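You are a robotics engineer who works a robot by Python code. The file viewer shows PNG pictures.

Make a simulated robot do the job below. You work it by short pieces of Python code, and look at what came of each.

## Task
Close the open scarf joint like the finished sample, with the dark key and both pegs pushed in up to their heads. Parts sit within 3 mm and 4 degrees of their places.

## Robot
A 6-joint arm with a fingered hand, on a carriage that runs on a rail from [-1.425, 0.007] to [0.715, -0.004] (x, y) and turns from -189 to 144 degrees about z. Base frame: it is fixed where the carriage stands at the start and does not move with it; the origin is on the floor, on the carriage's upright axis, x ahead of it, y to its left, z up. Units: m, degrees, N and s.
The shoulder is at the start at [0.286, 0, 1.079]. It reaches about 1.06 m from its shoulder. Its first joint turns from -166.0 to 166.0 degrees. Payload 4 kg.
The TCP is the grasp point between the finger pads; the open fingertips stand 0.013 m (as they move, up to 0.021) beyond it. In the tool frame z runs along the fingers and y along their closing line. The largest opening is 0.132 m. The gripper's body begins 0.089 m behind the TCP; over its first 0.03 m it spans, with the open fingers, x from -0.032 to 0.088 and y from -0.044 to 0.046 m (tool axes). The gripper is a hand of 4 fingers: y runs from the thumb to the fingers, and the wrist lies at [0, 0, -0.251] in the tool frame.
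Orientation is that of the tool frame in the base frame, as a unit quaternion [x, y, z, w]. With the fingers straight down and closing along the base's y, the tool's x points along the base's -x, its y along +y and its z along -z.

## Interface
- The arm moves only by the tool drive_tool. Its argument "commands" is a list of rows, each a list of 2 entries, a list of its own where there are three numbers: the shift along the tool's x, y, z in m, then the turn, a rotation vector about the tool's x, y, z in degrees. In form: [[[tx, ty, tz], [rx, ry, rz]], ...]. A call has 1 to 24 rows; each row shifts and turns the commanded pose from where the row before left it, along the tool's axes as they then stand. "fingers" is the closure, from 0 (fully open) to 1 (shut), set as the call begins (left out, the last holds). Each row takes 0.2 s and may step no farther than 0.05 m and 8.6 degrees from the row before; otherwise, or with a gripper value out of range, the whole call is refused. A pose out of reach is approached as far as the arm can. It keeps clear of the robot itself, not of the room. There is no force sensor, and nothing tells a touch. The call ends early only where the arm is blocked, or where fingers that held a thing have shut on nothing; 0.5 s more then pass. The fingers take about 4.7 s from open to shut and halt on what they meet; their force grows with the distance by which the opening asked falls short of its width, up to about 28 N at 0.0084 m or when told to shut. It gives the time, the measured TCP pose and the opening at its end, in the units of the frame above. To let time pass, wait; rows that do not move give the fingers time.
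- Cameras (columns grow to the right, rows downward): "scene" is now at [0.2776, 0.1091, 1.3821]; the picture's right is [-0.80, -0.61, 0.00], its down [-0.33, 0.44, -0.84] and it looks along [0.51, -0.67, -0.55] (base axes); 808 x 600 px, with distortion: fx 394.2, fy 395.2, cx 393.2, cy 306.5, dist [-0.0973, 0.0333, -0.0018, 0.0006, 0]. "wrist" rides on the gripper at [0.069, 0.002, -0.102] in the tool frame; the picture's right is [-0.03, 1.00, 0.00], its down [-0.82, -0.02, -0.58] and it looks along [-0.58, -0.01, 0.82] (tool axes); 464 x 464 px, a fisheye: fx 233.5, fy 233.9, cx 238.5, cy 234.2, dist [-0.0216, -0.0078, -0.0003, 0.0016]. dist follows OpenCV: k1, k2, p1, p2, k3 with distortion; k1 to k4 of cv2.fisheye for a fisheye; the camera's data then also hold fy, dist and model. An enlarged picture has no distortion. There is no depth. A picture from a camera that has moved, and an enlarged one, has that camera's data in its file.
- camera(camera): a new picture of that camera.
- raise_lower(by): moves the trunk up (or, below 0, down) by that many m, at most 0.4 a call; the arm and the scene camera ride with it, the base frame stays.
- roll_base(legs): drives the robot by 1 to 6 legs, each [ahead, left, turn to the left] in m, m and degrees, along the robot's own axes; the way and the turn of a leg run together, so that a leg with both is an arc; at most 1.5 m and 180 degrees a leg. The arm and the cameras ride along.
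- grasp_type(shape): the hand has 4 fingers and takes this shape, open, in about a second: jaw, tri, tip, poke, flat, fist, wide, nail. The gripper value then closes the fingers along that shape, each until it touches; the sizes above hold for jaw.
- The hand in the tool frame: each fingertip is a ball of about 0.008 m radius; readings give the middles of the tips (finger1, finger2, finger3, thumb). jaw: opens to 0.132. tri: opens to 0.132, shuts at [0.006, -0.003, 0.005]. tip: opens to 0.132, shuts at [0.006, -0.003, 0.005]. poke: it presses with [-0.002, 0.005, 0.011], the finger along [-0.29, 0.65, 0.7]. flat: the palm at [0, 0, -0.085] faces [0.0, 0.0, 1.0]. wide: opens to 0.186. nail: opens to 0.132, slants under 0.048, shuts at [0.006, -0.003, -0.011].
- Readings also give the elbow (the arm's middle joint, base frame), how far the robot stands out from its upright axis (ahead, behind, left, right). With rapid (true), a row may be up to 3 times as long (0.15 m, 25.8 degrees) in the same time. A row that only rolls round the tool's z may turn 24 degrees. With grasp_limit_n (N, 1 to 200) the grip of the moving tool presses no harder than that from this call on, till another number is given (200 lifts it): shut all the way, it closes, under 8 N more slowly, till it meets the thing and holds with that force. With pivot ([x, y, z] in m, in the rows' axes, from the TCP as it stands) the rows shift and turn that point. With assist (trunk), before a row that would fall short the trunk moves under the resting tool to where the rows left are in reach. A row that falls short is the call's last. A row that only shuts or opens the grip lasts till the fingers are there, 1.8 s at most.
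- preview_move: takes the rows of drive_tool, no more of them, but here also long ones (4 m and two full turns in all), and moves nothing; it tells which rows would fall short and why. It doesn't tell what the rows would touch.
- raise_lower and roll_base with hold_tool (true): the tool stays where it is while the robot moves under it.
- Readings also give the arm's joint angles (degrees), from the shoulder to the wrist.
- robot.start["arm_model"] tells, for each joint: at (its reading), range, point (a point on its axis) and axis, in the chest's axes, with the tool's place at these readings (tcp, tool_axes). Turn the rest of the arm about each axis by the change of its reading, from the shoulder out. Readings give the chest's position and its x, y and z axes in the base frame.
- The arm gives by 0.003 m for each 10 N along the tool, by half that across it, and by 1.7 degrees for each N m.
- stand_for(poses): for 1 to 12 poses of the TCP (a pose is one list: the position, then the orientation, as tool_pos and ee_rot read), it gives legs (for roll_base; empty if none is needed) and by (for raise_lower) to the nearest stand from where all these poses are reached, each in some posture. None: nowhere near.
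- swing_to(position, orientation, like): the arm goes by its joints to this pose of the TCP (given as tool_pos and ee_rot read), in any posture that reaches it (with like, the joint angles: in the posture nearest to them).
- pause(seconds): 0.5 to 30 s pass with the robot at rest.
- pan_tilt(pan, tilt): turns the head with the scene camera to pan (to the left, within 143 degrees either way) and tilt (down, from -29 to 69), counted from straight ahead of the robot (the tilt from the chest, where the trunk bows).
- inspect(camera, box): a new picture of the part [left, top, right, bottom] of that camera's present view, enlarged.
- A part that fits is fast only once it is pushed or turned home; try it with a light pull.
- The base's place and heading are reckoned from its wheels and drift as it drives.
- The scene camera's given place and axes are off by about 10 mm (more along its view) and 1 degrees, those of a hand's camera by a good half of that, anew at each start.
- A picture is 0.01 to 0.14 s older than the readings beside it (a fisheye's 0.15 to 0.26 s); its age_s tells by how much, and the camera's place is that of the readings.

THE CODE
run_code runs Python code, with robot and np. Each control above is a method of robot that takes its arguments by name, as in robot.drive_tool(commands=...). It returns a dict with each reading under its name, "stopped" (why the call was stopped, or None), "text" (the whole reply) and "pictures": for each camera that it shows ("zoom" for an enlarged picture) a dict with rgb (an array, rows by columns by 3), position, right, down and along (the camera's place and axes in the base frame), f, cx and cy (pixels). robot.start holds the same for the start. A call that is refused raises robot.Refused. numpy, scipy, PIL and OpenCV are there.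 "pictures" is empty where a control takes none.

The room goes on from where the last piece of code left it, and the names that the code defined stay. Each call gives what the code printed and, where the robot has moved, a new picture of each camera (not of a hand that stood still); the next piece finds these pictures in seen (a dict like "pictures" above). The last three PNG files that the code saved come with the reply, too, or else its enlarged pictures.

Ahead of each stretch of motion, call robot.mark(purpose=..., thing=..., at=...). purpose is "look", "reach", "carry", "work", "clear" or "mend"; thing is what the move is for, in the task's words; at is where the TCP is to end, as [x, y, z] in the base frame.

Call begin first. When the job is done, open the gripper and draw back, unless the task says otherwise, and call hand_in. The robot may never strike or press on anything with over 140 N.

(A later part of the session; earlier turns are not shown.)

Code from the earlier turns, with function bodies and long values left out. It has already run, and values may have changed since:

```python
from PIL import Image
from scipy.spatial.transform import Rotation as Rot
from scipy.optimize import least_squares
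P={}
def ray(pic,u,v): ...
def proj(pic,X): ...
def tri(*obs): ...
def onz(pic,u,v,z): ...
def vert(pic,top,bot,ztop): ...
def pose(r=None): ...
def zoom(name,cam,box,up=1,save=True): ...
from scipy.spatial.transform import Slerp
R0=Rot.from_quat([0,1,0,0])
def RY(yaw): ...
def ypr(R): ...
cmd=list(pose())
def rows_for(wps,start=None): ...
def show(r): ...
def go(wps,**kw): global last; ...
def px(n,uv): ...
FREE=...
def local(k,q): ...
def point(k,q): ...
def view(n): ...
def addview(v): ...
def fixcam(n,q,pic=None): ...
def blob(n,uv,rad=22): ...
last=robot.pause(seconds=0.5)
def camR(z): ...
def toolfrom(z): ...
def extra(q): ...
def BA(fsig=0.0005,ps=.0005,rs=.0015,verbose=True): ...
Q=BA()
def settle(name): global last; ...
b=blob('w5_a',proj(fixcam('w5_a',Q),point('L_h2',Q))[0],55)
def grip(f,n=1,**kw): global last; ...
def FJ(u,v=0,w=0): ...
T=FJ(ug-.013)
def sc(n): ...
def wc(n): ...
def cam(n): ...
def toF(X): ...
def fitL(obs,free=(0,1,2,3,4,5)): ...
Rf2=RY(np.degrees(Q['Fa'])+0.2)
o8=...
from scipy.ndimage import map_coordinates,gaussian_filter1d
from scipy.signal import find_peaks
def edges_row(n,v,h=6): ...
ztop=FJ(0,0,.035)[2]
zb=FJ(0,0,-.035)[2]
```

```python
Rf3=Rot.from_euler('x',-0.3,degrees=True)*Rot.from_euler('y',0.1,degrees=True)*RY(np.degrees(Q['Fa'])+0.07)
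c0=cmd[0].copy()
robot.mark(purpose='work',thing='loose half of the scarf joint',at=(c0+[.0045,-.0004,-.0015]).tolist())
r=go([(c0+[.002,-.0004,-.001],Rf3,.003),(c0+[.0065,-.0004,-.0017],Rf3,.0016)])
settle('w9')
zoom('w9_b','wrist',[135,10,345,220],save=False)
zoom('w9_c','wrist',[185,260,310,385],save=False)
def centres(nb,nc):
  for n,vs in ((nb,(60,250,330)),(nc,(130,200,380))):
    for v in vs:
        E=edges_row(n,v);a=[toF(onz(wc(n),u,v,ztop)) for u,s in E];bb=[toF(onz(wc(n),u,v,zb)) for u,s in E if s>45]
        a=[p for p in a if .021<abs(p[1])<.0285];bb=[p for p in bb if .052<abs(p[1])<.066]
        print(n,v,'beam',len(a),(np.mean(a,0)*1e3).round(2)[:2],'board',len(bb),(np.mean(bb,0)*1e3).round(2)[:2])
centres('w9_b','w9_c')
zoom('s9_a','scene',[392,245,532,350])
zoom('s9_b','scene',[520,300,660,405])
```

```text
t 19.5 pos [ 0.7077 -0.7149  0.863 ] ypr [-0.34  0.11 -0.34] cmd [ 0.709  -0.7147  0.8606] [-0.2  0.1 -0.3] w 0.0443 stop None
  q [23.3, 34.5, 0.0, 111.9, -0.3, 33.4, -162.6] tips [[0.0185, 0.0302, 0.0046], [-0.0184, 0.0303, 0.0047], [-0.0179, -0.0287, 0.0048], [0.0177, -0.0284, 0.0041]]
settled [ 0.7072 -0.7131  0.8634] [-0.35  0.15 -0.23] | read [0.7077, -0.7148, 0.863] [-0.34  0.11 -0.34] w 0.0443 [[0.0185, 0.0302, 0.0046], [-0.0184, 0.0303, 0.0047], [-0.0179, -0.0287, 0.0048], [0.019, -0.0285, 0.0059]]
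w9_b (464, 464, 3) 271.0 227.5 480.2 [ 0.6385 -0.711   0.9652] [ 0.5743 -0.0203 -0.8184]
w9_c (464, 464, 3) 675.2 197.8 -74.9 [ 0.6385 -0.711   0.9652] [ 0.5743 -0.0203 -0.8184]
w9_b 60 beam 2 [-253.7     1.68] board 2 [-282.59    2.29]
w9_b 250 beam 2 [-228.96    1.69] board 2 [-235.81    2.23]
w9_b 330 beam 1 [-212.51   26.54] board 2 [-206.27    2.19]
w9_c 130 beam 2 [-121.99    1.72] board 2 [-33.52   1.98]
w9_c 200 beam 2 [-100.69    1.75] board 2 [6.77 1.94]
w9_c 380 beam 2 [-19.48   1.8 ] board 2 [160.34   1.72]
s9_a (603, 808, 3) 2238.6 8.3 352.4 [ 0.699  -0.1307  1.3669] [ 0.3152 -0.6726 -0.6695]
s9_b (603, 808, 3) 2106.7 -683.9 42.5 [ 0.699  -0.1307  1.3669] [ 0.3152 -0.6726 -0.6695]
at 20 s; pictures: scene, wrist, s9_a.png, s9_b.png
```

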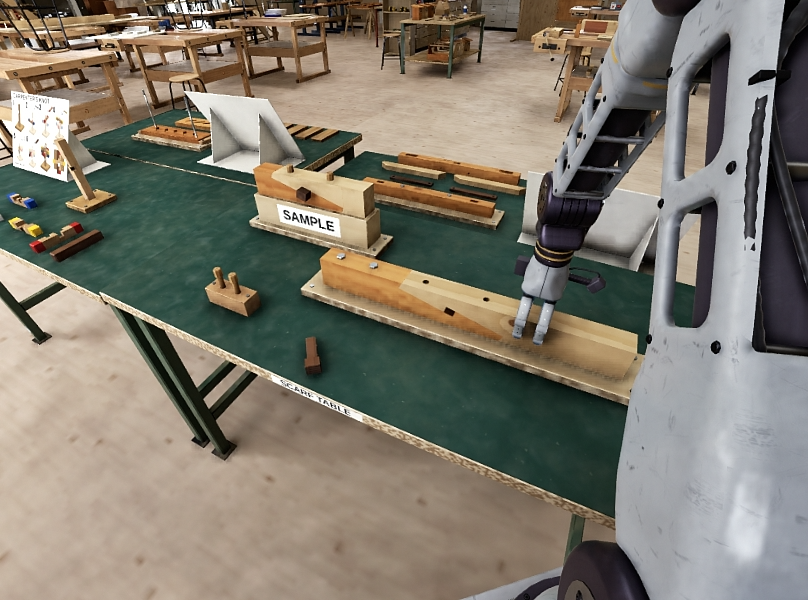

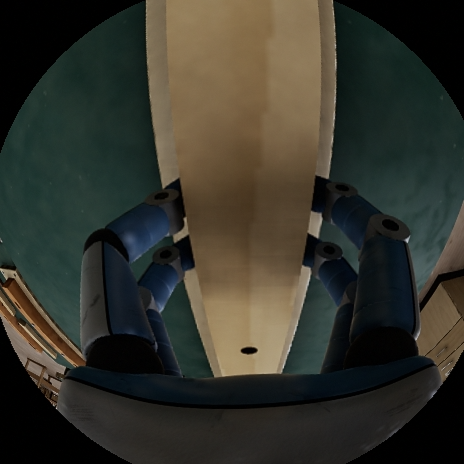

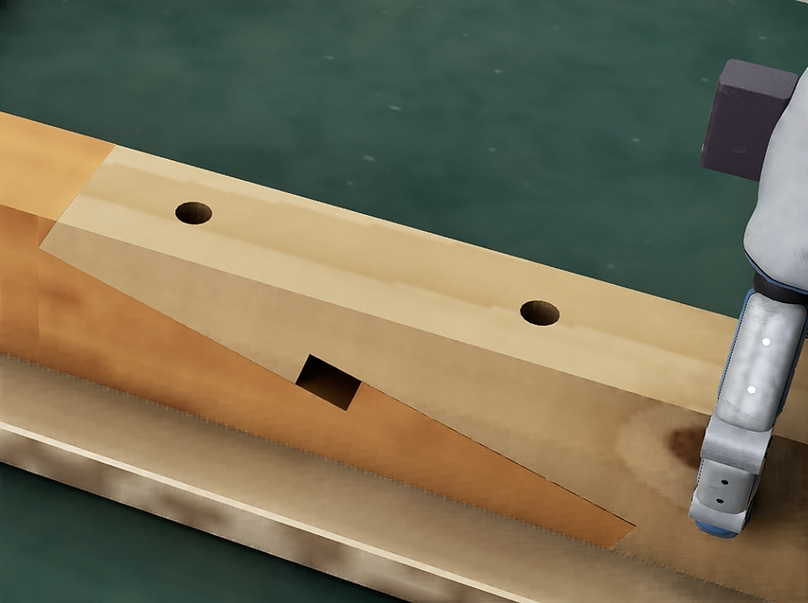

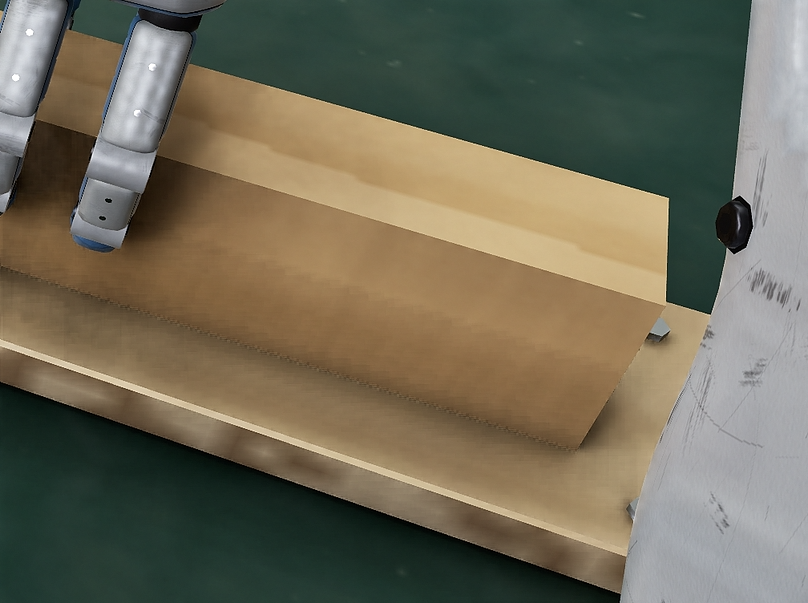

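```python
from PIL import ImageDraw
def crop(n,box,s,name=None,pts=None,lines=None,gamma=1.0,z=None):
    a=P[n]['rgb'][box[1]:box[3],box[0]:box[2]];a=(255*(a/255.)**gamma).astype(np.uint8)
    im=Image.fromarray(a).resize((a.shape[1]*s,a.shape[0]*s),Image.BICUBIC);d=ImageDraw.Draw(im)
    f=lambda X:(proj(z or cam(n),X)-box[:2]+.5)*s-.5
    if pts is not None:
        for u,v in f(np.array(pts)): d.ellipse([u-2,v-2,u+2,v+2],outline=(0,255,255))
    for L in lines or []: d.line([tuple(p) for p in f(np.array(L))],fill=(0,255,255))
    im.save((name or n+'_c')+'.png')
crop('s1_e',(200,140,400,400),4,gamma=.6)
crop('w4_a',(235,155,385,270),6,gamma=.55)
crop('s_pegs',(500,390,640,545),6,gamma=.6)
```

```text
at 20 s; pictures: s1_e_c.png, w4_a_c.png, s_pegs_c.png
```

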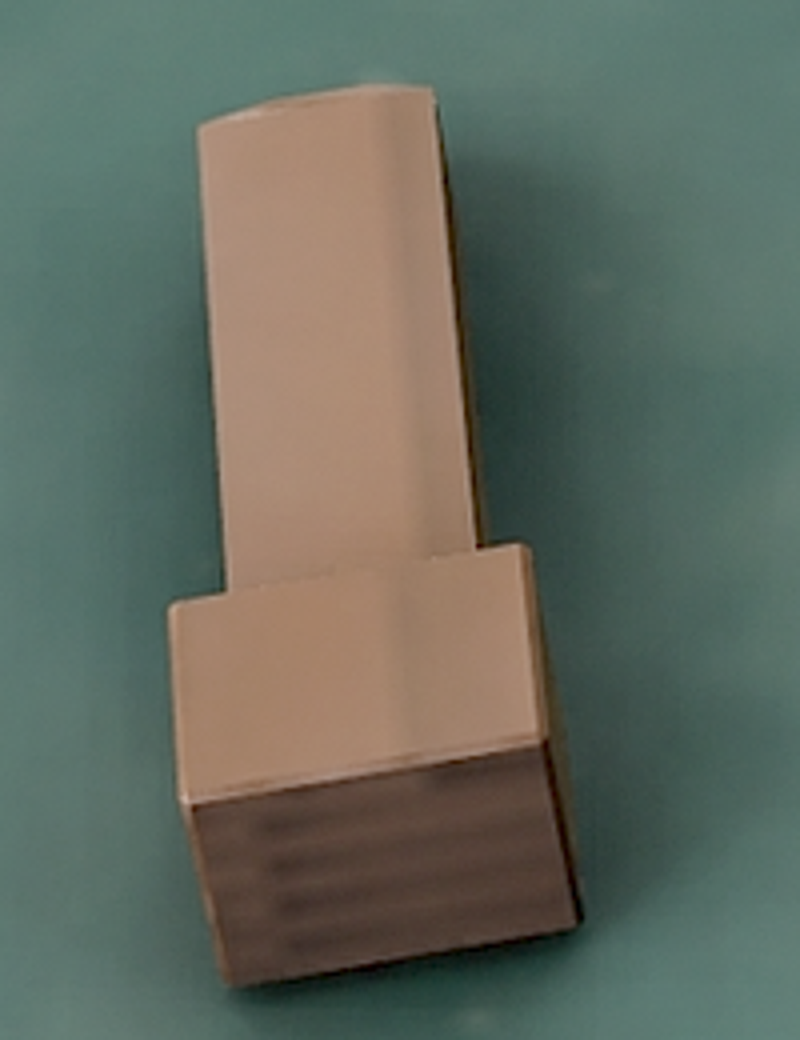

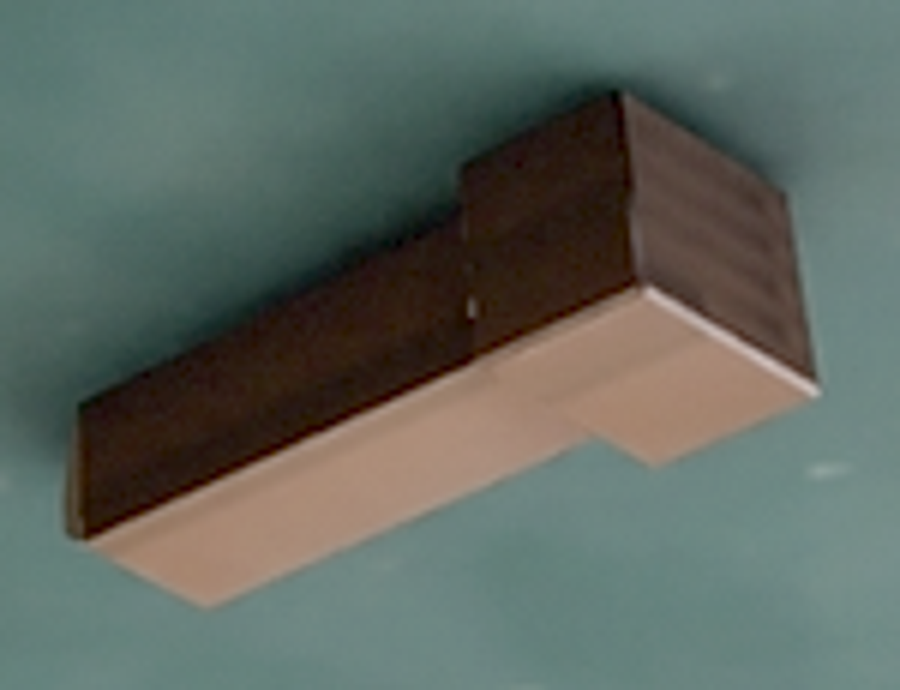

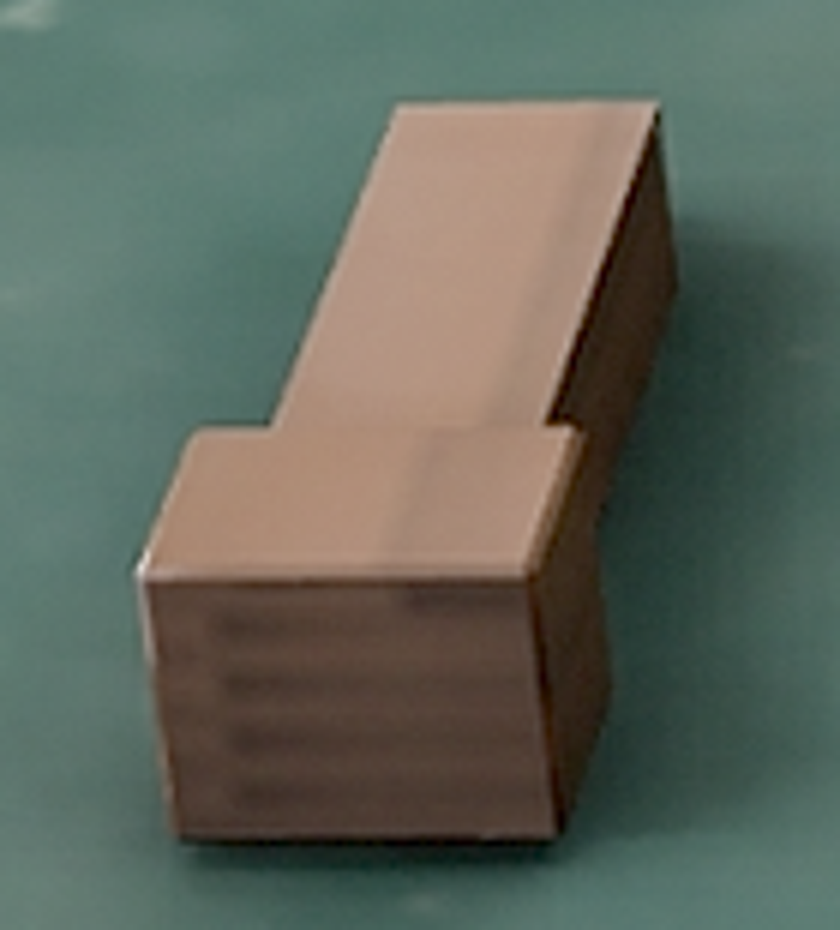

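```python
def un(box,s,uv): return (np.array(uv)+.5)/s-.5+np.array(box[:2])
KO=[('s1_e',(200,140),4,{'b+t':(184,802),'b-t':(543,739),'b+d':(226,990),'b-d':(583,925),'f+t':(168,604),'f-t':(528,541),'s+t':(198,128),'s-t':(433,88)}),
('w4_a',(235,155),6,{'b-t':(647,287),'b+t':(821,393),'b-d':(620,88),'b+d':(789,194),'f-d':(459,163),'f+t':(655,469),'s+t':(211,611),'s-t':(86,541),'s-d':(78,405)}),
('s_pegs',(500,390),6,{'b+t':(138,577),'b-t':(530,574),'b+d':(176,842),'b-d':(561,840),'f+t':(195,430),'f-t':(580,425),'s+t':(396,103),'s-t':(659,101),'s-d':(679,288)})]
KD=dict(Lh=.02,Wh=.026,Hh=.022,Ls=.055,Ws=.019,Hs=.015)
def kp(k,D=None):
    D=D or KD;a={'b':-D['Lh'],'f':0,'s':D['Ls'],'r':0}[k[0]];W,H=(D['Ws'],D['Hs']) if k[0] in 'sr' else (D['Wh'],D['Hh'])
    return np.array([a,W/2*(1 if k[1]=='+' else -1),H/2*(1 if k[2]=='t' else -1)])
def res(x):
    R=Rot.from_euler('ZYX',x[3:6]);D=dict(zip(KD,x[6:]));out=[]
    for n,box,s,o in KO:
        for k,uv in o.items(): out+=list(proj(fixcam(n,Q),x[:3]+R.apply(kp(k,D)))[0]-un(box,s,uv))
    return out
s=least_squares(res,[1.03,-.5,.81,-1,0,0]+list(KD.values()),x_scale=.01)
print(s.x[:3],np.degrees(s.x[3:6]),s.x[6:],np.round(s.fun,1))
KD=dict(zip(KD,s.x[6:]));Kp=s.x[:3].copy();KR=Rot.from_euler('ZYX',s.x[3:6])
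c1,c2=fixcam('s1_f',Q),fixcam('s_pegs',Q)
print('top',tri((c1,229,178),(c2,262,101)),tri((c1,320.5,210),(c2,320,123)))
print('hole',tri((c1,267,283),(c2,278,191)),tri((c1,356,316),(c2,334,215)))
for k in FREE: print(k,point(k,Q))
def ony(z,uv,v=.025):
    p,d=ray(z,*uv);a=toF(p);bb=toF(p+d)-a;return a+bb*(v-a[1])/bb[1]
H4=np.array([ony(sc('s9_a'),uv) for uv in [(310,353.5),(361.5,380.5),(346.5,410.5),(295,383.5)]]);print(H4,H4.mean(0),np.linalg.norm(H4-np.roll(H4,1,0),axis=1))
crop('s1_f',(170,150,420,350),4)
```

```text
[ 1.0584 -0.4967  0.8092] [-51.2359   3.0178  -0.0486] [0.0216 0.0275 0.0214 0.058  0.0195 0.0154] [-0.7  0.1  0.1  0.1  0.1  0.1 -0.3  0.7  0.5 -0.3 -1.   0.4 -0.5 -0.2 -0.2  0.3 -0.2  0.2  0.3  0.2 -0.3 -0.1  0.  -0.  -0.3  0.6  0.  -0.2 -0.1
 -0.2  0.   0.7  0.6 -0.2  0.3 -0.4  0.6 -0.5 -0.2 -0.1  0.7 -0.4  0.3  0.2  0.6  0.5  0.5  0.1  0.3  0.1  0.4 -0.3]
top (array([ 1.3467, -0.5688,  0.8865]), [0.0003, 0.0003]) (array([ 1.3012, -0.5683,  0.887 ]), [0.0001, 0.0001])
hole (array([ 1.3441, -0.5662,  0.8401]), [0.0002, 0.0002]) (array([ 1.2991, -0.5657,  0.8401]), [0.0001, 0.0001])
bolt1 [ 1.1833 -0.6752  0.8202]
bolt2 [ 0.5126 -0.6713  0.8207]
bolt3 [ 0.512  -0.7555  0.8206]
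big1 [ 1.1225 -0.7164  0.8934]
big2 [ 1.0425 -0.716   0.8928]
pbolt1 [ 1.2725 -0.5672  0.84  ]
pbolt2 [ 1.3755 -0.5683  0.8396]
pb_tn [ 1.2649 -0.5456  0.838 ]
pb_tf [ 1.2652 -0.5892  0.8372]
pb_tn2 [ 1.3817 -0.5459  0.8381]
[[ 0.0077  0.025   0.0098]
 [-0.0113  0.025   0.0049]
 [-0.0074  0.025  -0.0106]
 [ 0.012   0.025  -0.0057]] [ 0.0003  0.025  -0.0004] [0.0161 0.0196 0.016  0.0199]
at 20 s; pictures: s1_f_c.png
```

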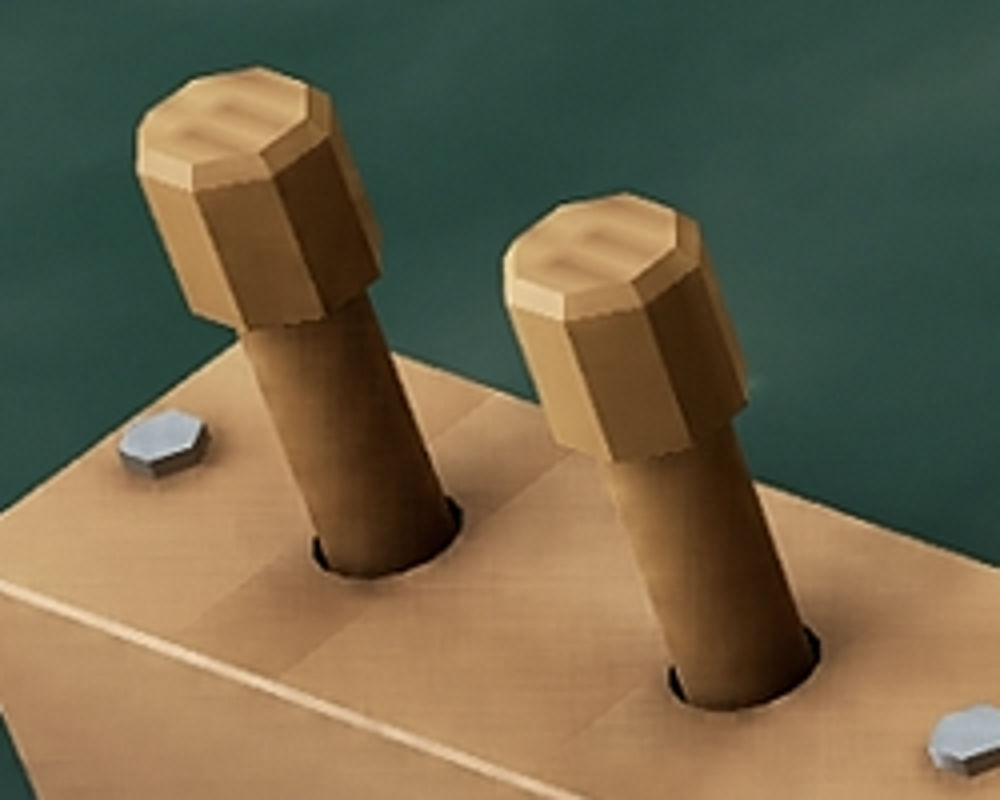

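```python
Kh=Kp+KR.apply([-.0108,0,0]);Rk=KR*R0;print(Kh,ypr(Rk))
robot.mark(purpose='clear',thing='loose half of the scarf joint',at=[0.709,-0.715,0.925])
grip(0.42)
assert last['gripper_width']>0.065
c0=cmd[0].copy()
r=go([(c0+[0,0,.06],None,.03)])
robot.mark(purpose='reach',thing='dark key',at=Kh.tolist())
last=robot.grasp_type(shape='tip');print(last['text'])
r=go([([.75,-.685,.94],RY(-7),.045),([1.0,-.525,.91],RY(-46),.045),(Kh+[0,-.003,.06],Rk,.035)],fingers=0.6)
settle('w10')
zoom('s10_a','scene',[392,245,532,350])
```

```text
[ 1.0516 -0.4883  0.8098] [-51.2359   3.0178  -0.0486]
t 21.5 pos [ 0.7092 -0.7143  0.8619] ypr [-0.34 -0.   -0.34] cmd [ 0.709  -0.7147  0.8606] [-0.2  0.1 -0.3] w 0.0754 stop None
  q [23.1, 34.6, 0.0, 111.9, -0.3, 33.2, -162.3] tips [[0.0181, 0.0465, 0.0051], [-0.0188, 0.0457, 0.0052], [-0.0176, -0.0461, 0.0045], [0.0194, -0.0462, 0.0055]]
t 22.7 pos [ 0.7075 -0.7163  0.921 ] ypr [-0.34 -0.   -0.34] cmd [ 0.709  -0.7147  0.9206] [-0.2  0.1 -0.3] w 0.0755 stop None
  q [23.3, 28.7, 0.0, 110.5, -0.3, 40.4, -162.6] tips [[0.0181, 0.0465, 0.0051], [-0.0188, 0.0457, 0.0052], [-0.0176, -0.0461, 0.0045], [0.0194, -0.0462, 0.0055]]
t: 23.6
tool_pos: [0.7075, -0.7163, 0.9209]
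ee_rot: [0.003, 1.0, -0.003, 0.0]
gripper_width: 0.127
shape: tip
fingertips: [[0.018, 0.0739, 0.0053], [-0.0176, 0.0738, 0.0042], [-0.0179, -0.0729, 0.0044], [0.0189, -0.0733, 0.0049]]
joint angles: [23.3, 28.7, 0.0, 110.5, -0.3, 40.4, -162.6]
elbow: [0.6304, -0.4478, 1.4341]
trunk travel left (down, up): [-0.394, 0.234]
robot x, y, heading: [0.3758, -0.0035, -49.6]
stands out: [0.84, 1.417, 0.519, 1.628]
chest position: [0.5599, -0.2212, 1.0786]
chest axes: [[0.6454, -0.7638, 0.0], [0.7638, 0.6454, 0.0], [0.0, 0.0, 1.0]]
head pan, tilt: [-15.1, 42.0]
t 26.7 pos [ 1.0522 -0.4917  0.8725] ypr [-51.18   2.97   0.1 ] cmd [ 1.0516 -0.4913  0.8698] [-51.24   3.02  -0.05] w 0.0528 stop None
  q [-20.5, 39.1, 0.0, 100.2, 1.8, 43.3, -69.5] tips [[0.018, 0.034, 0.0048], [-0.0176, 0.0332, 0.005], [-0.0176, -0.0346, 0.0058], [0.0188, -0.0349, 0.0051]]
settled [ 1.0527 -0.4919  0.8734] [-51.14   2.79   0.18] | read [1.0522, -0.4918, 0.8726] [-51.18   2.87   0.15] w 0.0528 [[0.018, 0.034, 0.0048], [-0.0176, 0.0332, 0.005], [-0.0176, -0.0346, 0.0058], [0.0188, -0.0349, 0.0051]]
s10_a (603, 808, 3) 2238.6 8.3 352.4 [ 0.6992 -0.1306  1.3669] [ 0.3152 -0.6726 -0.6696]
at 27 s; pictures: scene, wrist, s10_a.png
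```

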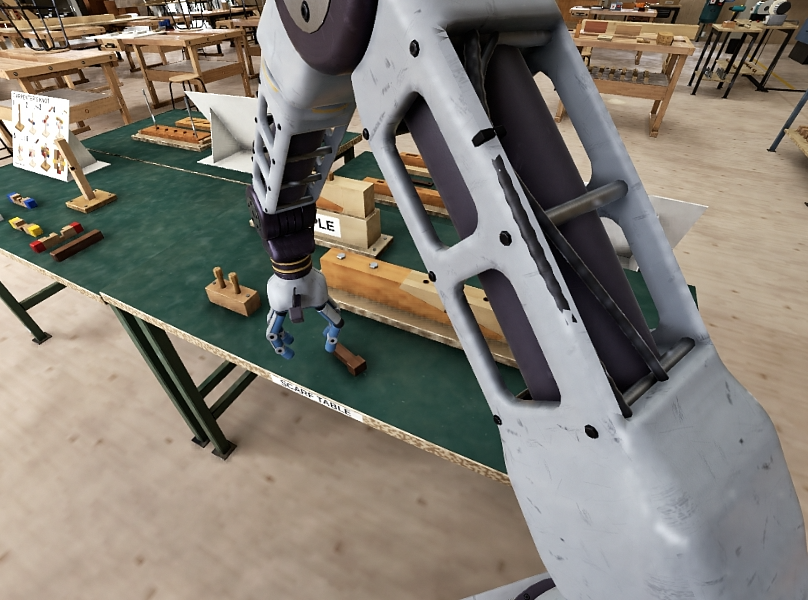

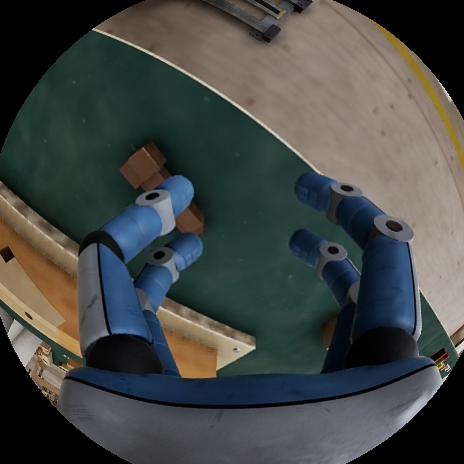

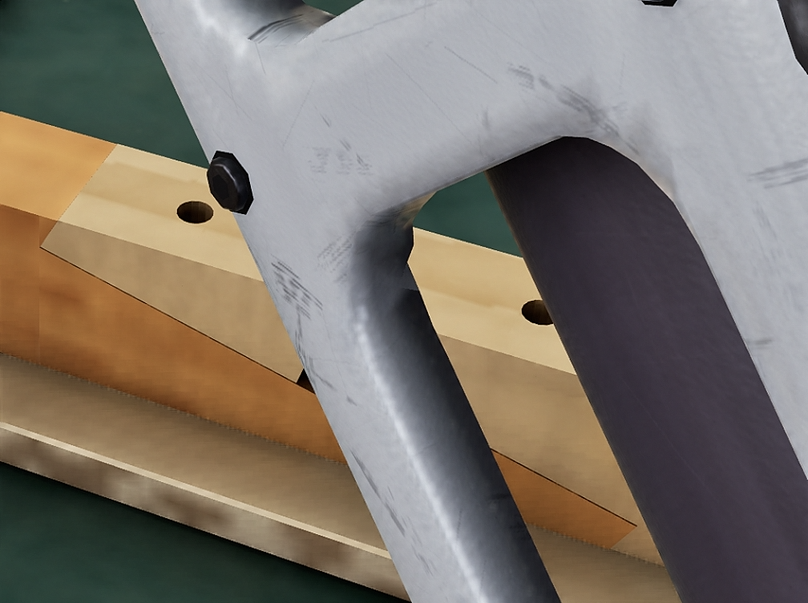

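```python
zoom('w10_a','wrist',[110,135,215,240],2)
zoom('s10_b','scene',[280,305,415,405])
crop('s10_b',(290,200,540,440),4,gamma=.6)
```

```text
w10_a (464, 464, 3) 812.2 545.8 431.0 [ 1.0134 -0.4415  0.9783] [ 0.3277 -0.4243 -0.8441]
s10_b (603, 808, 3) 2327.8 678.5 11.0 [ 0.6992 -0.1306  1.3669] [ 0.3152 -0.6726 -0.6696]
at 27 s; pictures: w10_a.png, s10_b.png, s10_b_c.png
```

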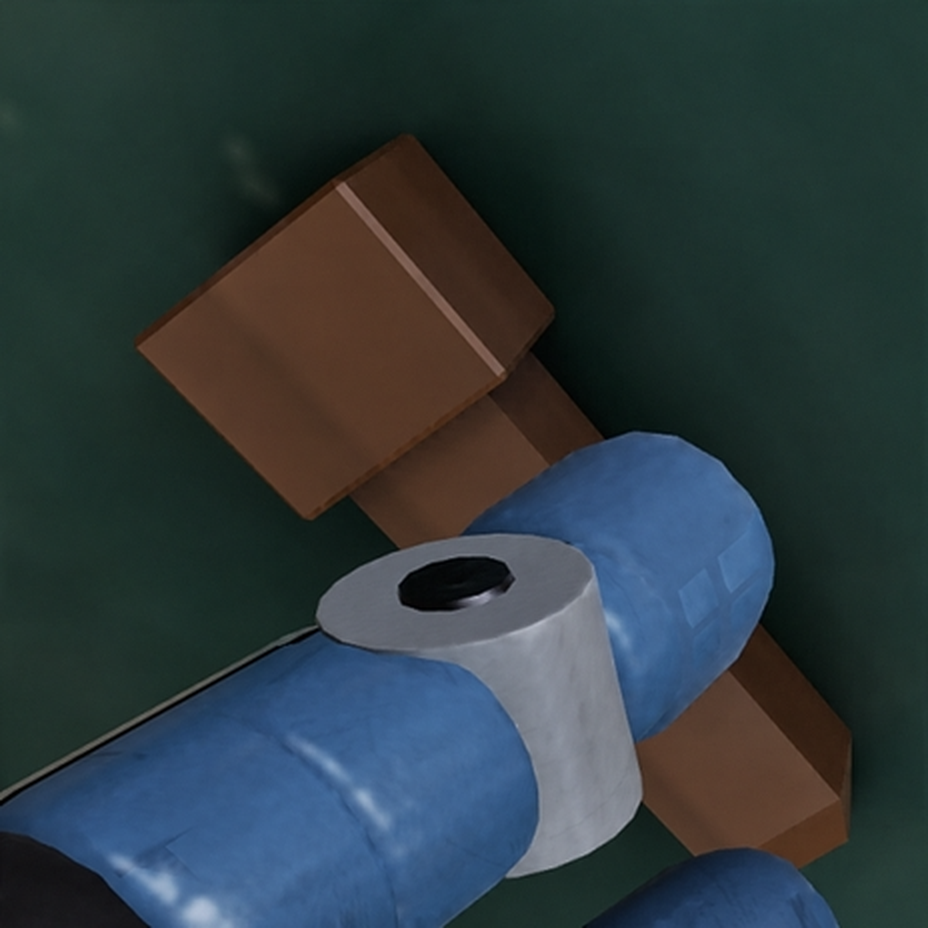

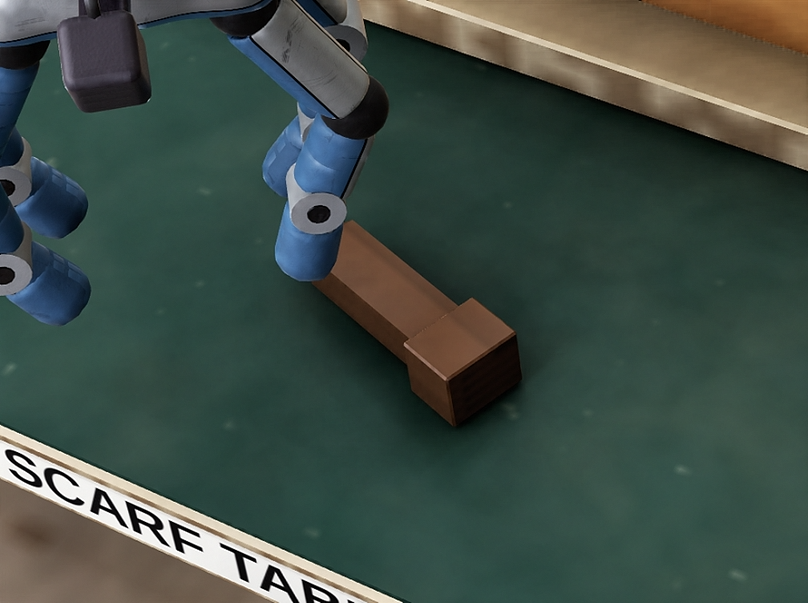

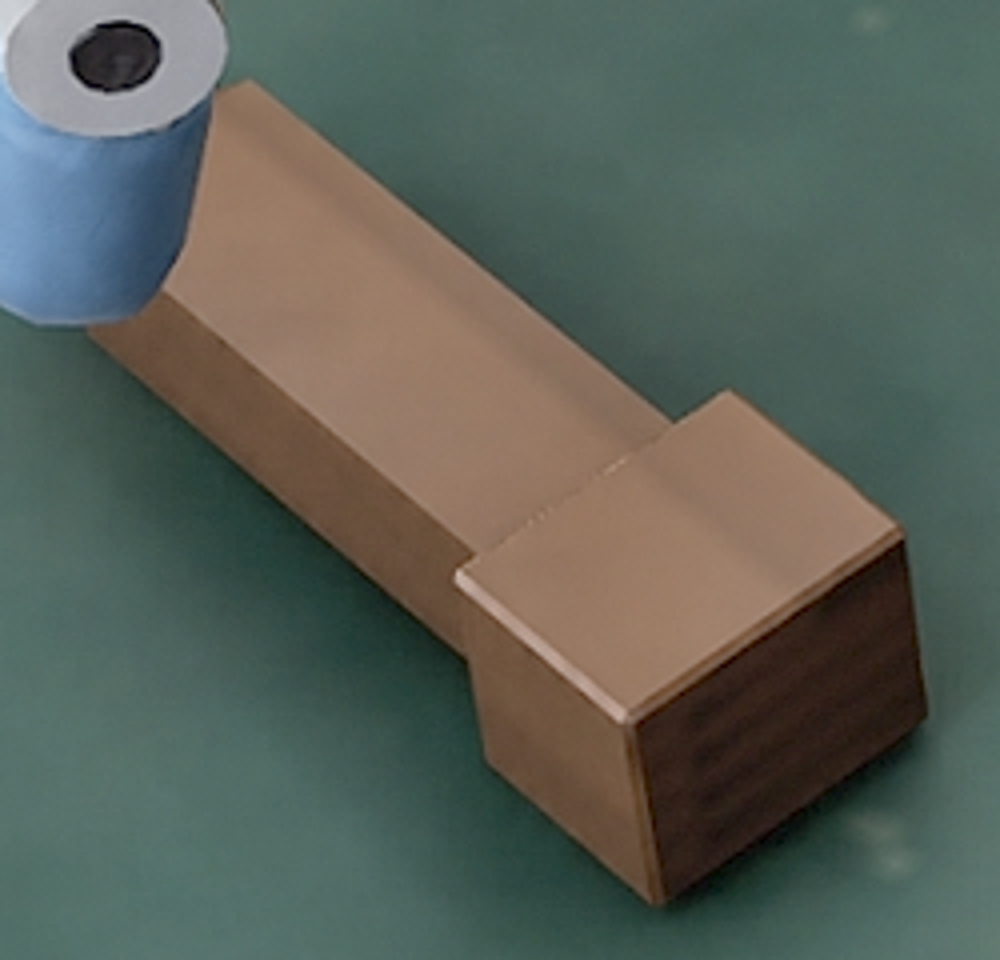

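```python
def fitK(KO,x0,dims=False,shift=False):
    def res(x):
        R=Rot.from_euler('ZYX',x[3:6]);D=dict(zip(KD,x[6:12])) if dims else KD;out=[]
        for n,box,s,o in KO:
            for k,uv in o.items(): out+=list(proj(cam(n),x[:3]+R.apply(kp(k,D))+(x[-3:] if shift and n[0]=='w' else 0))[0]-un(box,s,uv))
        if dims: out+=list((x[6:12]-np.array(list(KD.values())))/.0005)
        if shift: out+=list(x[-3:]/.002)
        return out
    s=least_squares(res,list(x0)+(list(KD.values()) if dims else [])+([0,0,0] if shift else []),x_scale=.01)
    print(s.x[:3],np.degrees(s.x[3:6]),s.x[6:],np.round(s.fun,1));return s.x
KO2=[('w10_a',(0,0),2,{'b-t':(131,346),'b+t':(338,179),'f+t':(508,377),'f-t':(308,524),'b+d':(410,131),'f+d':(558,314),'s+t':(839,798),'s+d':(852,739)}),
('s10_b',(290,200),4,{'b+t':(628,721),'b-t':(906,530),'f+t':(454,575),'f-t':(729,387),'b+d':(657,910),'b-d':(929,716),'f+d':(486,760),'s-t':(250,78)})]
x=fitK(KO2,[1,-.5,.81,-.2,0,0],True,True)
x=fitK(KO2,[1,-.5,.81,-.2,0,0],False,True)
Kp=x[:3].copy();KR=Rot.from_euler('ZYX',x[3:6])
```

```text
[ 0.9884 -0.5275  0.8096] [-20.6346   2.9541  -0.2052] [ 0.0216  0.0276  0.0214  0.0581  0.0193  0.0149  0.0001 -0.0002  0.0005] [ 0.1 -0.6 -0.2 -0.1 -0.3  0.2 -0.8 -0.3  0.3  0.9  0.4  0.2  0.8  1.  -0.3 -1.4 -0.3  0.5 -0.  -0.  -0.5 -0.3  0.1 -0.1  0.3 -0.2  0.6 -0.  -0.1
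 -0.2 -0.1  0.3  0.1  0.   0.   0.1 -0.5 -1.   0.  -0.1  0.3]
[ 0.9884 -0.5274  0.8097] [-20.6576   2.9535  -0.2587] [ 0.0001 -0.0003  0.0006] [ 0.1 -0.5 -0.1  0.1 -0.4  0.2 -1.  -0.3  0.3  1.1  0.3  0.1  0.9  1.3  0.  -2.2 -0.4  0.6 -0.2  0.  -0.5 -0.2  0.1  0.1  0.2 -0.2  0.5 -0.   0.
 -0.1  0.3 -0.2  0.1 -0.1  0.3]
at 27 s; pictures: none, as the robot has not moved
```

```python
KD.update(Ws=.0193,Hs=.0151)
Rk=RY(np.degrees(x[3]));PIN=np.array([-.0178,-.0005,.005])
Kg=Kp+KR.apply([-.012,0,.0015]);Tk=Kg-Rk.apply(PIN);print(Kg,Tk)
OFF=np.array([.001,-.0006,.0022])
robot.mark(purpose='reach',thing='dark key',at=Tk.tolist())
r=go([(Tk-OFF+[.004,.002,.036],Rk,.03),(Tk-OFF+[0,0,.02],Rk,.012),(Tk-OFF,Rk,.008)],fingers=0.64)
settle('w11')
zoom('w11_a','wrist',[180,205,315,340],2)
zoom('s11_b','scene',[290,305,425,405])
```

```text
[ 0.9772 -0.5232  0.8118] [ 0.9607 -0.5165  0.8168]
t 29.5 pos [ 0.9606 -0.5172  0.8175] ypr [-20.51  -0.05   0.36] cmd [ 0.9597 -0.5159  0.8146] [-20.66   0.     0.  ] w 0.0464 stop None
  q [-13.2, 38.4, 0.0, 115.0, 0.8, 26.7, -106.7] tips [[0.0184, 0.032, 0.0047], [-0.0177, 0.0313, 0.0049], [-0.0177, -0.0302, 0.005], [0.0182, -0.0316, 0.0058]]
settled [ 0.9602 -0.5168  0.8165] [-20.75  -0.12   0.27] | read [0.9604, -0.5172, 0.8174] [-20.51  -0.05   0.36] w 0.0464 [[0.0184, 0.032, 0.0047], [-0.0177, 0.0313, 0.0049], [-0.0177, -0.0302, 0.005], [0.0182, -0.0316, 0.0058]]
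w11_a (464, 464, 3) 716.1 198.8 95.8 [ 0.8958 -0.4915  0.918 ] [ 0.5373 -0.214  -0.8158]
s11_b (603, 808, 3) 2330.9 618.6 11.0 [ 0.6992 -0.1306  1.3669] [ 0.3152 -0.6726 -0.6696]
at 30 s; pictures: scene, wrist, w11_a.png, s11_b.png
```

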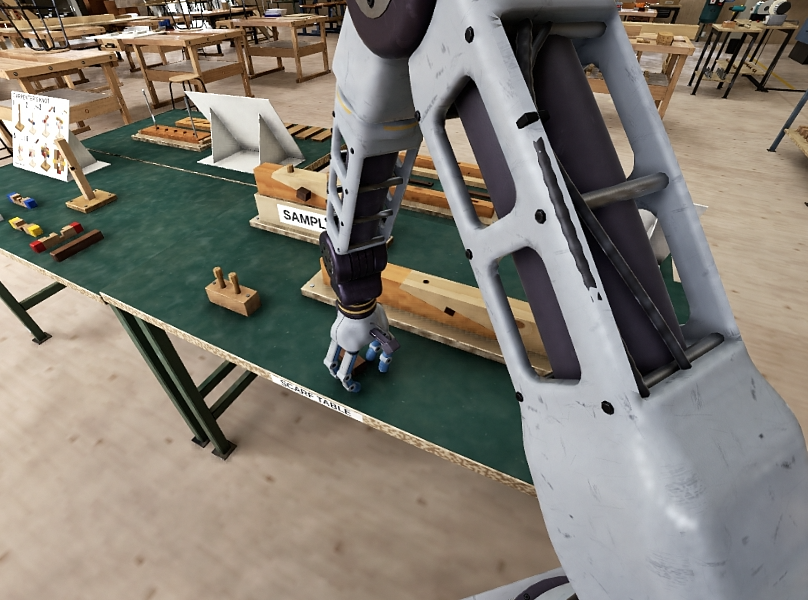

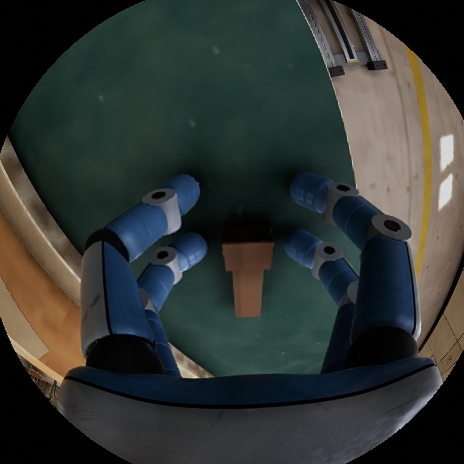

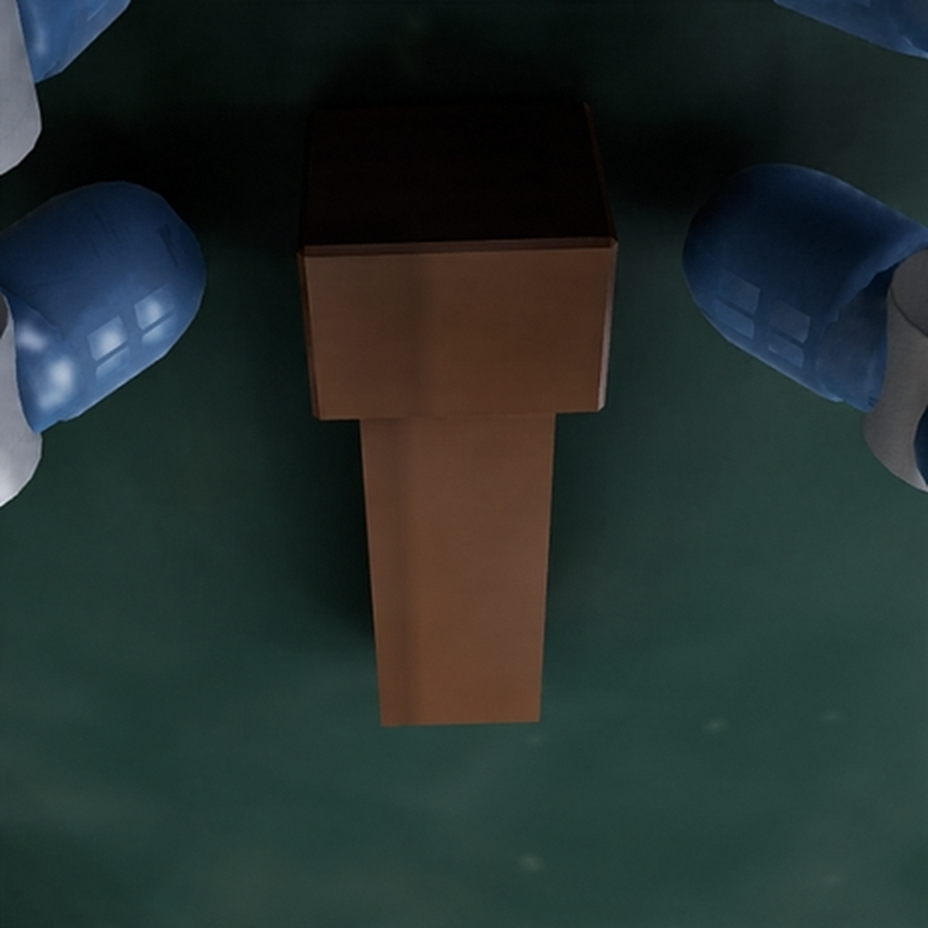

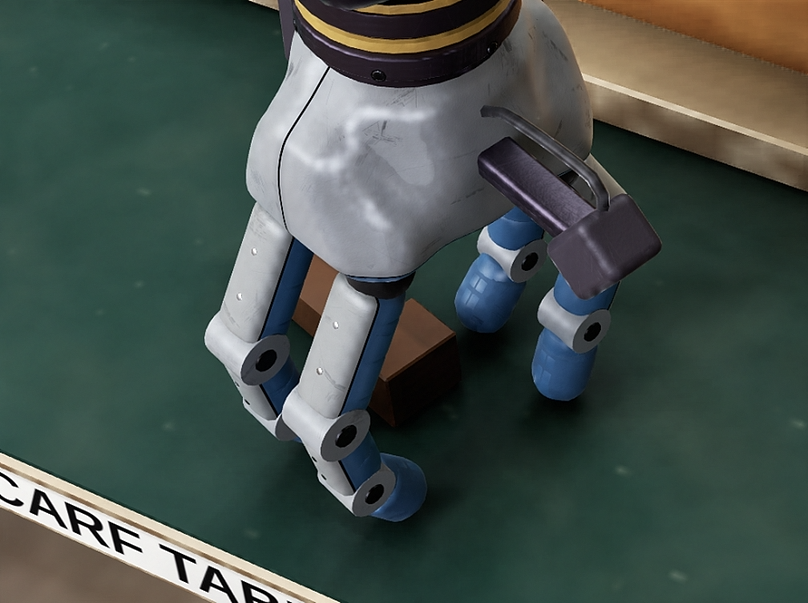

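```python
KO3=[('w11_a',(0,0),2,{'b-t':(297,247),'b+t':(619,240),'f+t':(605,413),'f-t':(313,422),'b+d':(590,96),'s+t':(540,722),'s-t':(381,726)})]
x=fitK(KO3,list(Kp)+[-.36,.05,0]);
def intool(n,x):
    p,R=toolfrom(P[n]);return R.inv().apply(x[:3]-p),R.inv()*Rot.from_euler('ZYX',x[3:6])
print(intool('w11_a',x)[0])
r=go([(cmd[0]+Rk.apply([0,.0009,0]),Rk)],fingers=0.87)
grip(0.87)
settle('w12')
zoom('w12_a','wrist',[180,205,315,340],2)
zoom('s12_b','scene',[290,305,425,405])
```

```text
[ 0.9868 -0.5262  0.8106] [-20.75     3.5086   0.1125] [] [-0.3  0.8  0.1 -0.5 -0.3 -0.1  0.3 -0.5  0.4  0.1 -0.2  0.1 -0.   0.1]
[-0.0282  0.0006  0.0059]
t 31.5 pos [ 0.9608 -0.5168  0.8159] ypr [-20.51  -0.05   0.36] cmd [ 0.9601 -0.515   0.8146] [-20.66   0.     0.  ] w 0.024 stop None
  q [-13.4, 38.3, 0.0, 115.1, 0.8, 26.6, -106.5] tips [[0.0186, 0.0146, 0.0025], [-0.0175, 0.0196, 0.0055], [-0.0181, -0.0203, 0.0044], [0.0181, -0.0165, 0.0034]]
t 32.3 pos [ 0.9608 -0.5167  0.8159] ypr [-20.51  -0.05   0.36] cmd [ 0.9601 -0.515   0.8146] [-20.66   0.     0.  ] w 0.024 stop None
  q [-13.4, 38.3, 0.0, 115.1, 0.8, 26.6, -106.5] tips [[0.0177, 0.0076, -0.0014], [-0.0175, 0.0196, 0.0055], [-0.0181, -0.0203, 0.0044], [0.0193, -0.0115, 0.0012]]
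settled [ 0.9616 -0.5151  0.817 ] [-20.73  -0.18   0.34] | read [0.9608, -0.5167, 0.8159] [-20.51  -0.05   0.36] w 0.0224 [[0.0177, 0.0031, -0.0031], [-0.0183, 0.0183, 0.0048], [-0.0173, -0.0189, 0.0045], [0.019, -0.0066, -0.001]]
w12_a (464, 464, 3) 716.1 198.8 95.8 [ 0.897  -0.4899  0.9185] [ 0.5385 -0.2131 -0.8153]
s12_b (603, 808, 3) 2330.9 618.6 11.0 [ 0.6992 -0.1306  1.3669] [ 0.3152 -0.6726 -0.6696]
at 33 s; pictures: scene, wrist, w12_a.png, s12_b.png
```

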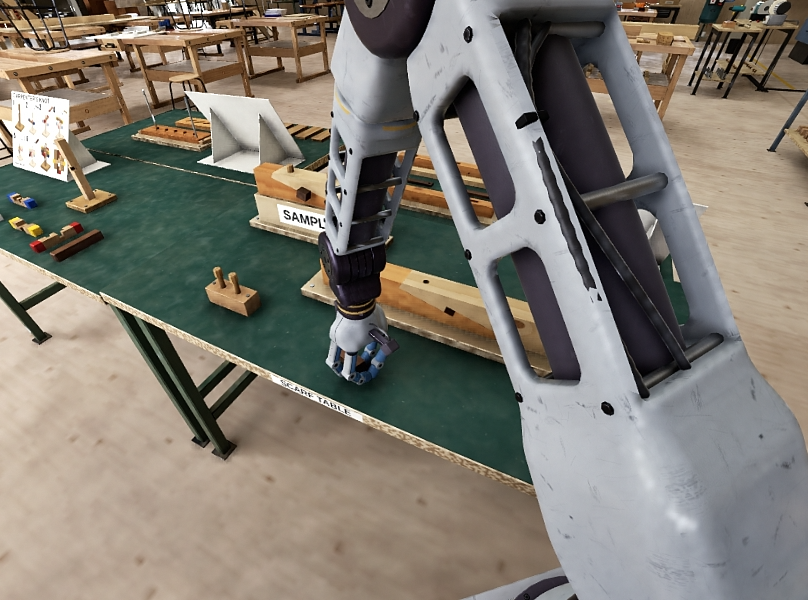

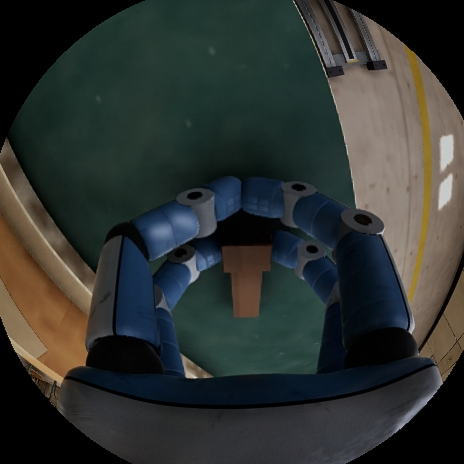

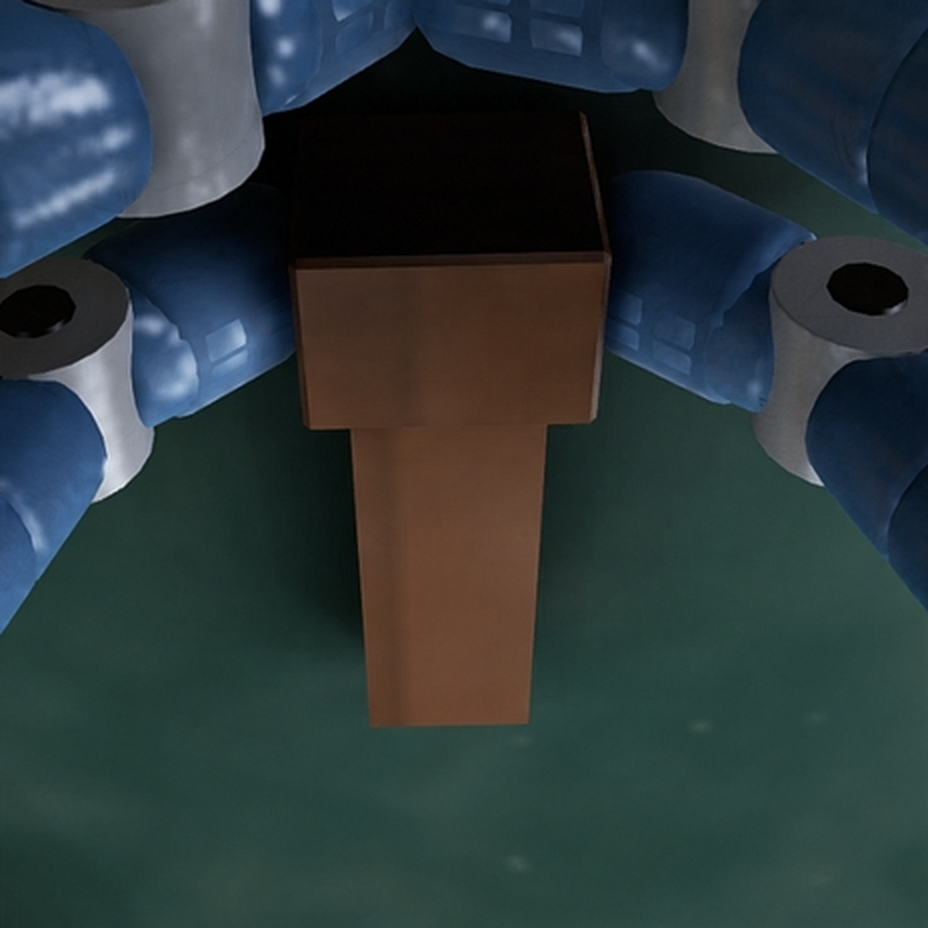

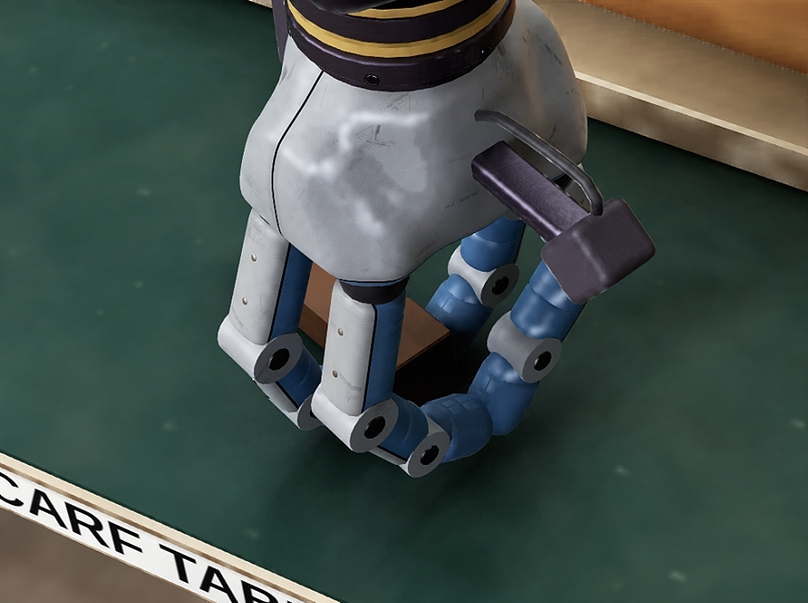

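```python
KO4=[('w12_a',(0,0),2,{'b-t':(288,261),'b+t':(611,255),'f+t':(597,424),'f-t':(304,431),'b+d':(585,108),'s+t':(528.5,723),'s-t':(370,727)})]
x4=fitK(KO4,list(Kp)+[-.36,.05,0]);kt,kR=intool('w12_a',x4)
kR=kR*Rot.from_euler('y',-0.5,degrees=True);kt=kt+[-.0005,0,.0006]
print(kt,(R0*kR).as_euler('ZYX',degrees=True))
RH=Rot.from_euler('ZYX',[-90+np.degrees(Q['Fa']),0,14.8],degrees=True);print(RH.as_matrix())
Ri=RH*kR.inv()
def keyT(v): return FJ(0,v,0)-Ri.apply(kt)
print(keyT(.025),keyT(.102),ypr(Ri))
c0=cmd[0].copy();sl=Slerp([0,1],Rot.concatenate([Rk,Ri]))
OFF=np.array([.0005,-.0005,.001])
wps=[(c0+[0,0,.016],Rk,.008),(c0+[-.01,-.004,.04],sl(.1),.02),(keyT(.115)-OFF+[0,0,.001],Ri,.02),(keyT(.102)-OFF,Ri,.007)]
print(robot.preview_move(commands=rows_for(wps)[0])['text'])
robot.mark(purpose='carry',thing='dark key',at=keyT(.025).tolist())
r=go(wps)
settle('w13')
zoom('w13_a','wrist',[180,205,315,340],2)
zoom('w13_b','wrist',[205,275,287,357],2)
zoom('s13_a','scene',[385,270,520,370])
```

```text
[ 0.9885 -0.5255  0.8117] [-21.1706   4.3633   0.3281] [] [ 0.1  0.4  0.3 -0.1 -0.8  0.3  0.3 -0.3 -0.1 -0.5 -0.1  0.4  0.2 -0.2]
[-0.0294 -0.0002  0.006 ] [-0.4687  4.0414 -0.0175]
[[-0.0048  0.9668 -0.2554]
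 [-1.     -0.0046  0.0012]
 [-0.      0.2554  0.9668]]
[ 0.8618 -0.6604  0.8575] [ 0.8622 -0.5834  0.8575] [-90.8549  -4.0268  14.8214]
every row is in reach
fingertips at the last pose, as now bent (base frame): [[0.865, -0.565, 0.861], [0.882, -0.601, 0.861], [0.845, -0.601, 0.851], [0.856, -0.564, 0.857]]
t 36.3 pos [ 0.8622 -0.5837  0.8586] ypr [-90.83  -3.81  14.98] cmd [ 0.8617 -0.5829  0.8565] [-90.85  -4.03  14.82] w 0.0244 stop None
  q [5.5, 28.5, 0.0, 128.6, 42.7, 14.8, -95.6] tips [[0.0192, 0.0076, -0.0013], [-0.0183, 0.0183, 0.0048], [-0.0173, -0.0189, 0.0045], [0.0189, -0.0096, 0.0003]]
settled [ 0.8648 -0.5846  0.8588] [-90.87  -3.96  15.08] | read [0.8621, -0.5837, 0.8585] [-90.77  -3.99  14.99] w 0.0269 [[0.0178, 0.0114, 0.0024], [-0.0177, 0.0203, 0.0038], [-0.0186, -0.0198, 0.0051], [0.0191, -0.0153, 0.0014]]
w13_a (464, 464, 3) 716.1 198.8 95.8 [ 0.8408 -0.5086  0.9523] [ 0.1898 -0.6328 -0.7507]
w13_b (464, 464, 3) 1108.7 190.6 -195.8 [ 0.8408 -0.5086  0.9523] [ 0.1898 -0.6328 -0.7507]
s13_a (603, 808, 3) 2330.9 48.6 220.0 [ 0.6992 -0.1307  1.3669] [ 0.3152 -0.6726 -0.6696]
at 39 s; pictures: scene, wrist, w13_a.png, w13_b.png, s13_a.png
```

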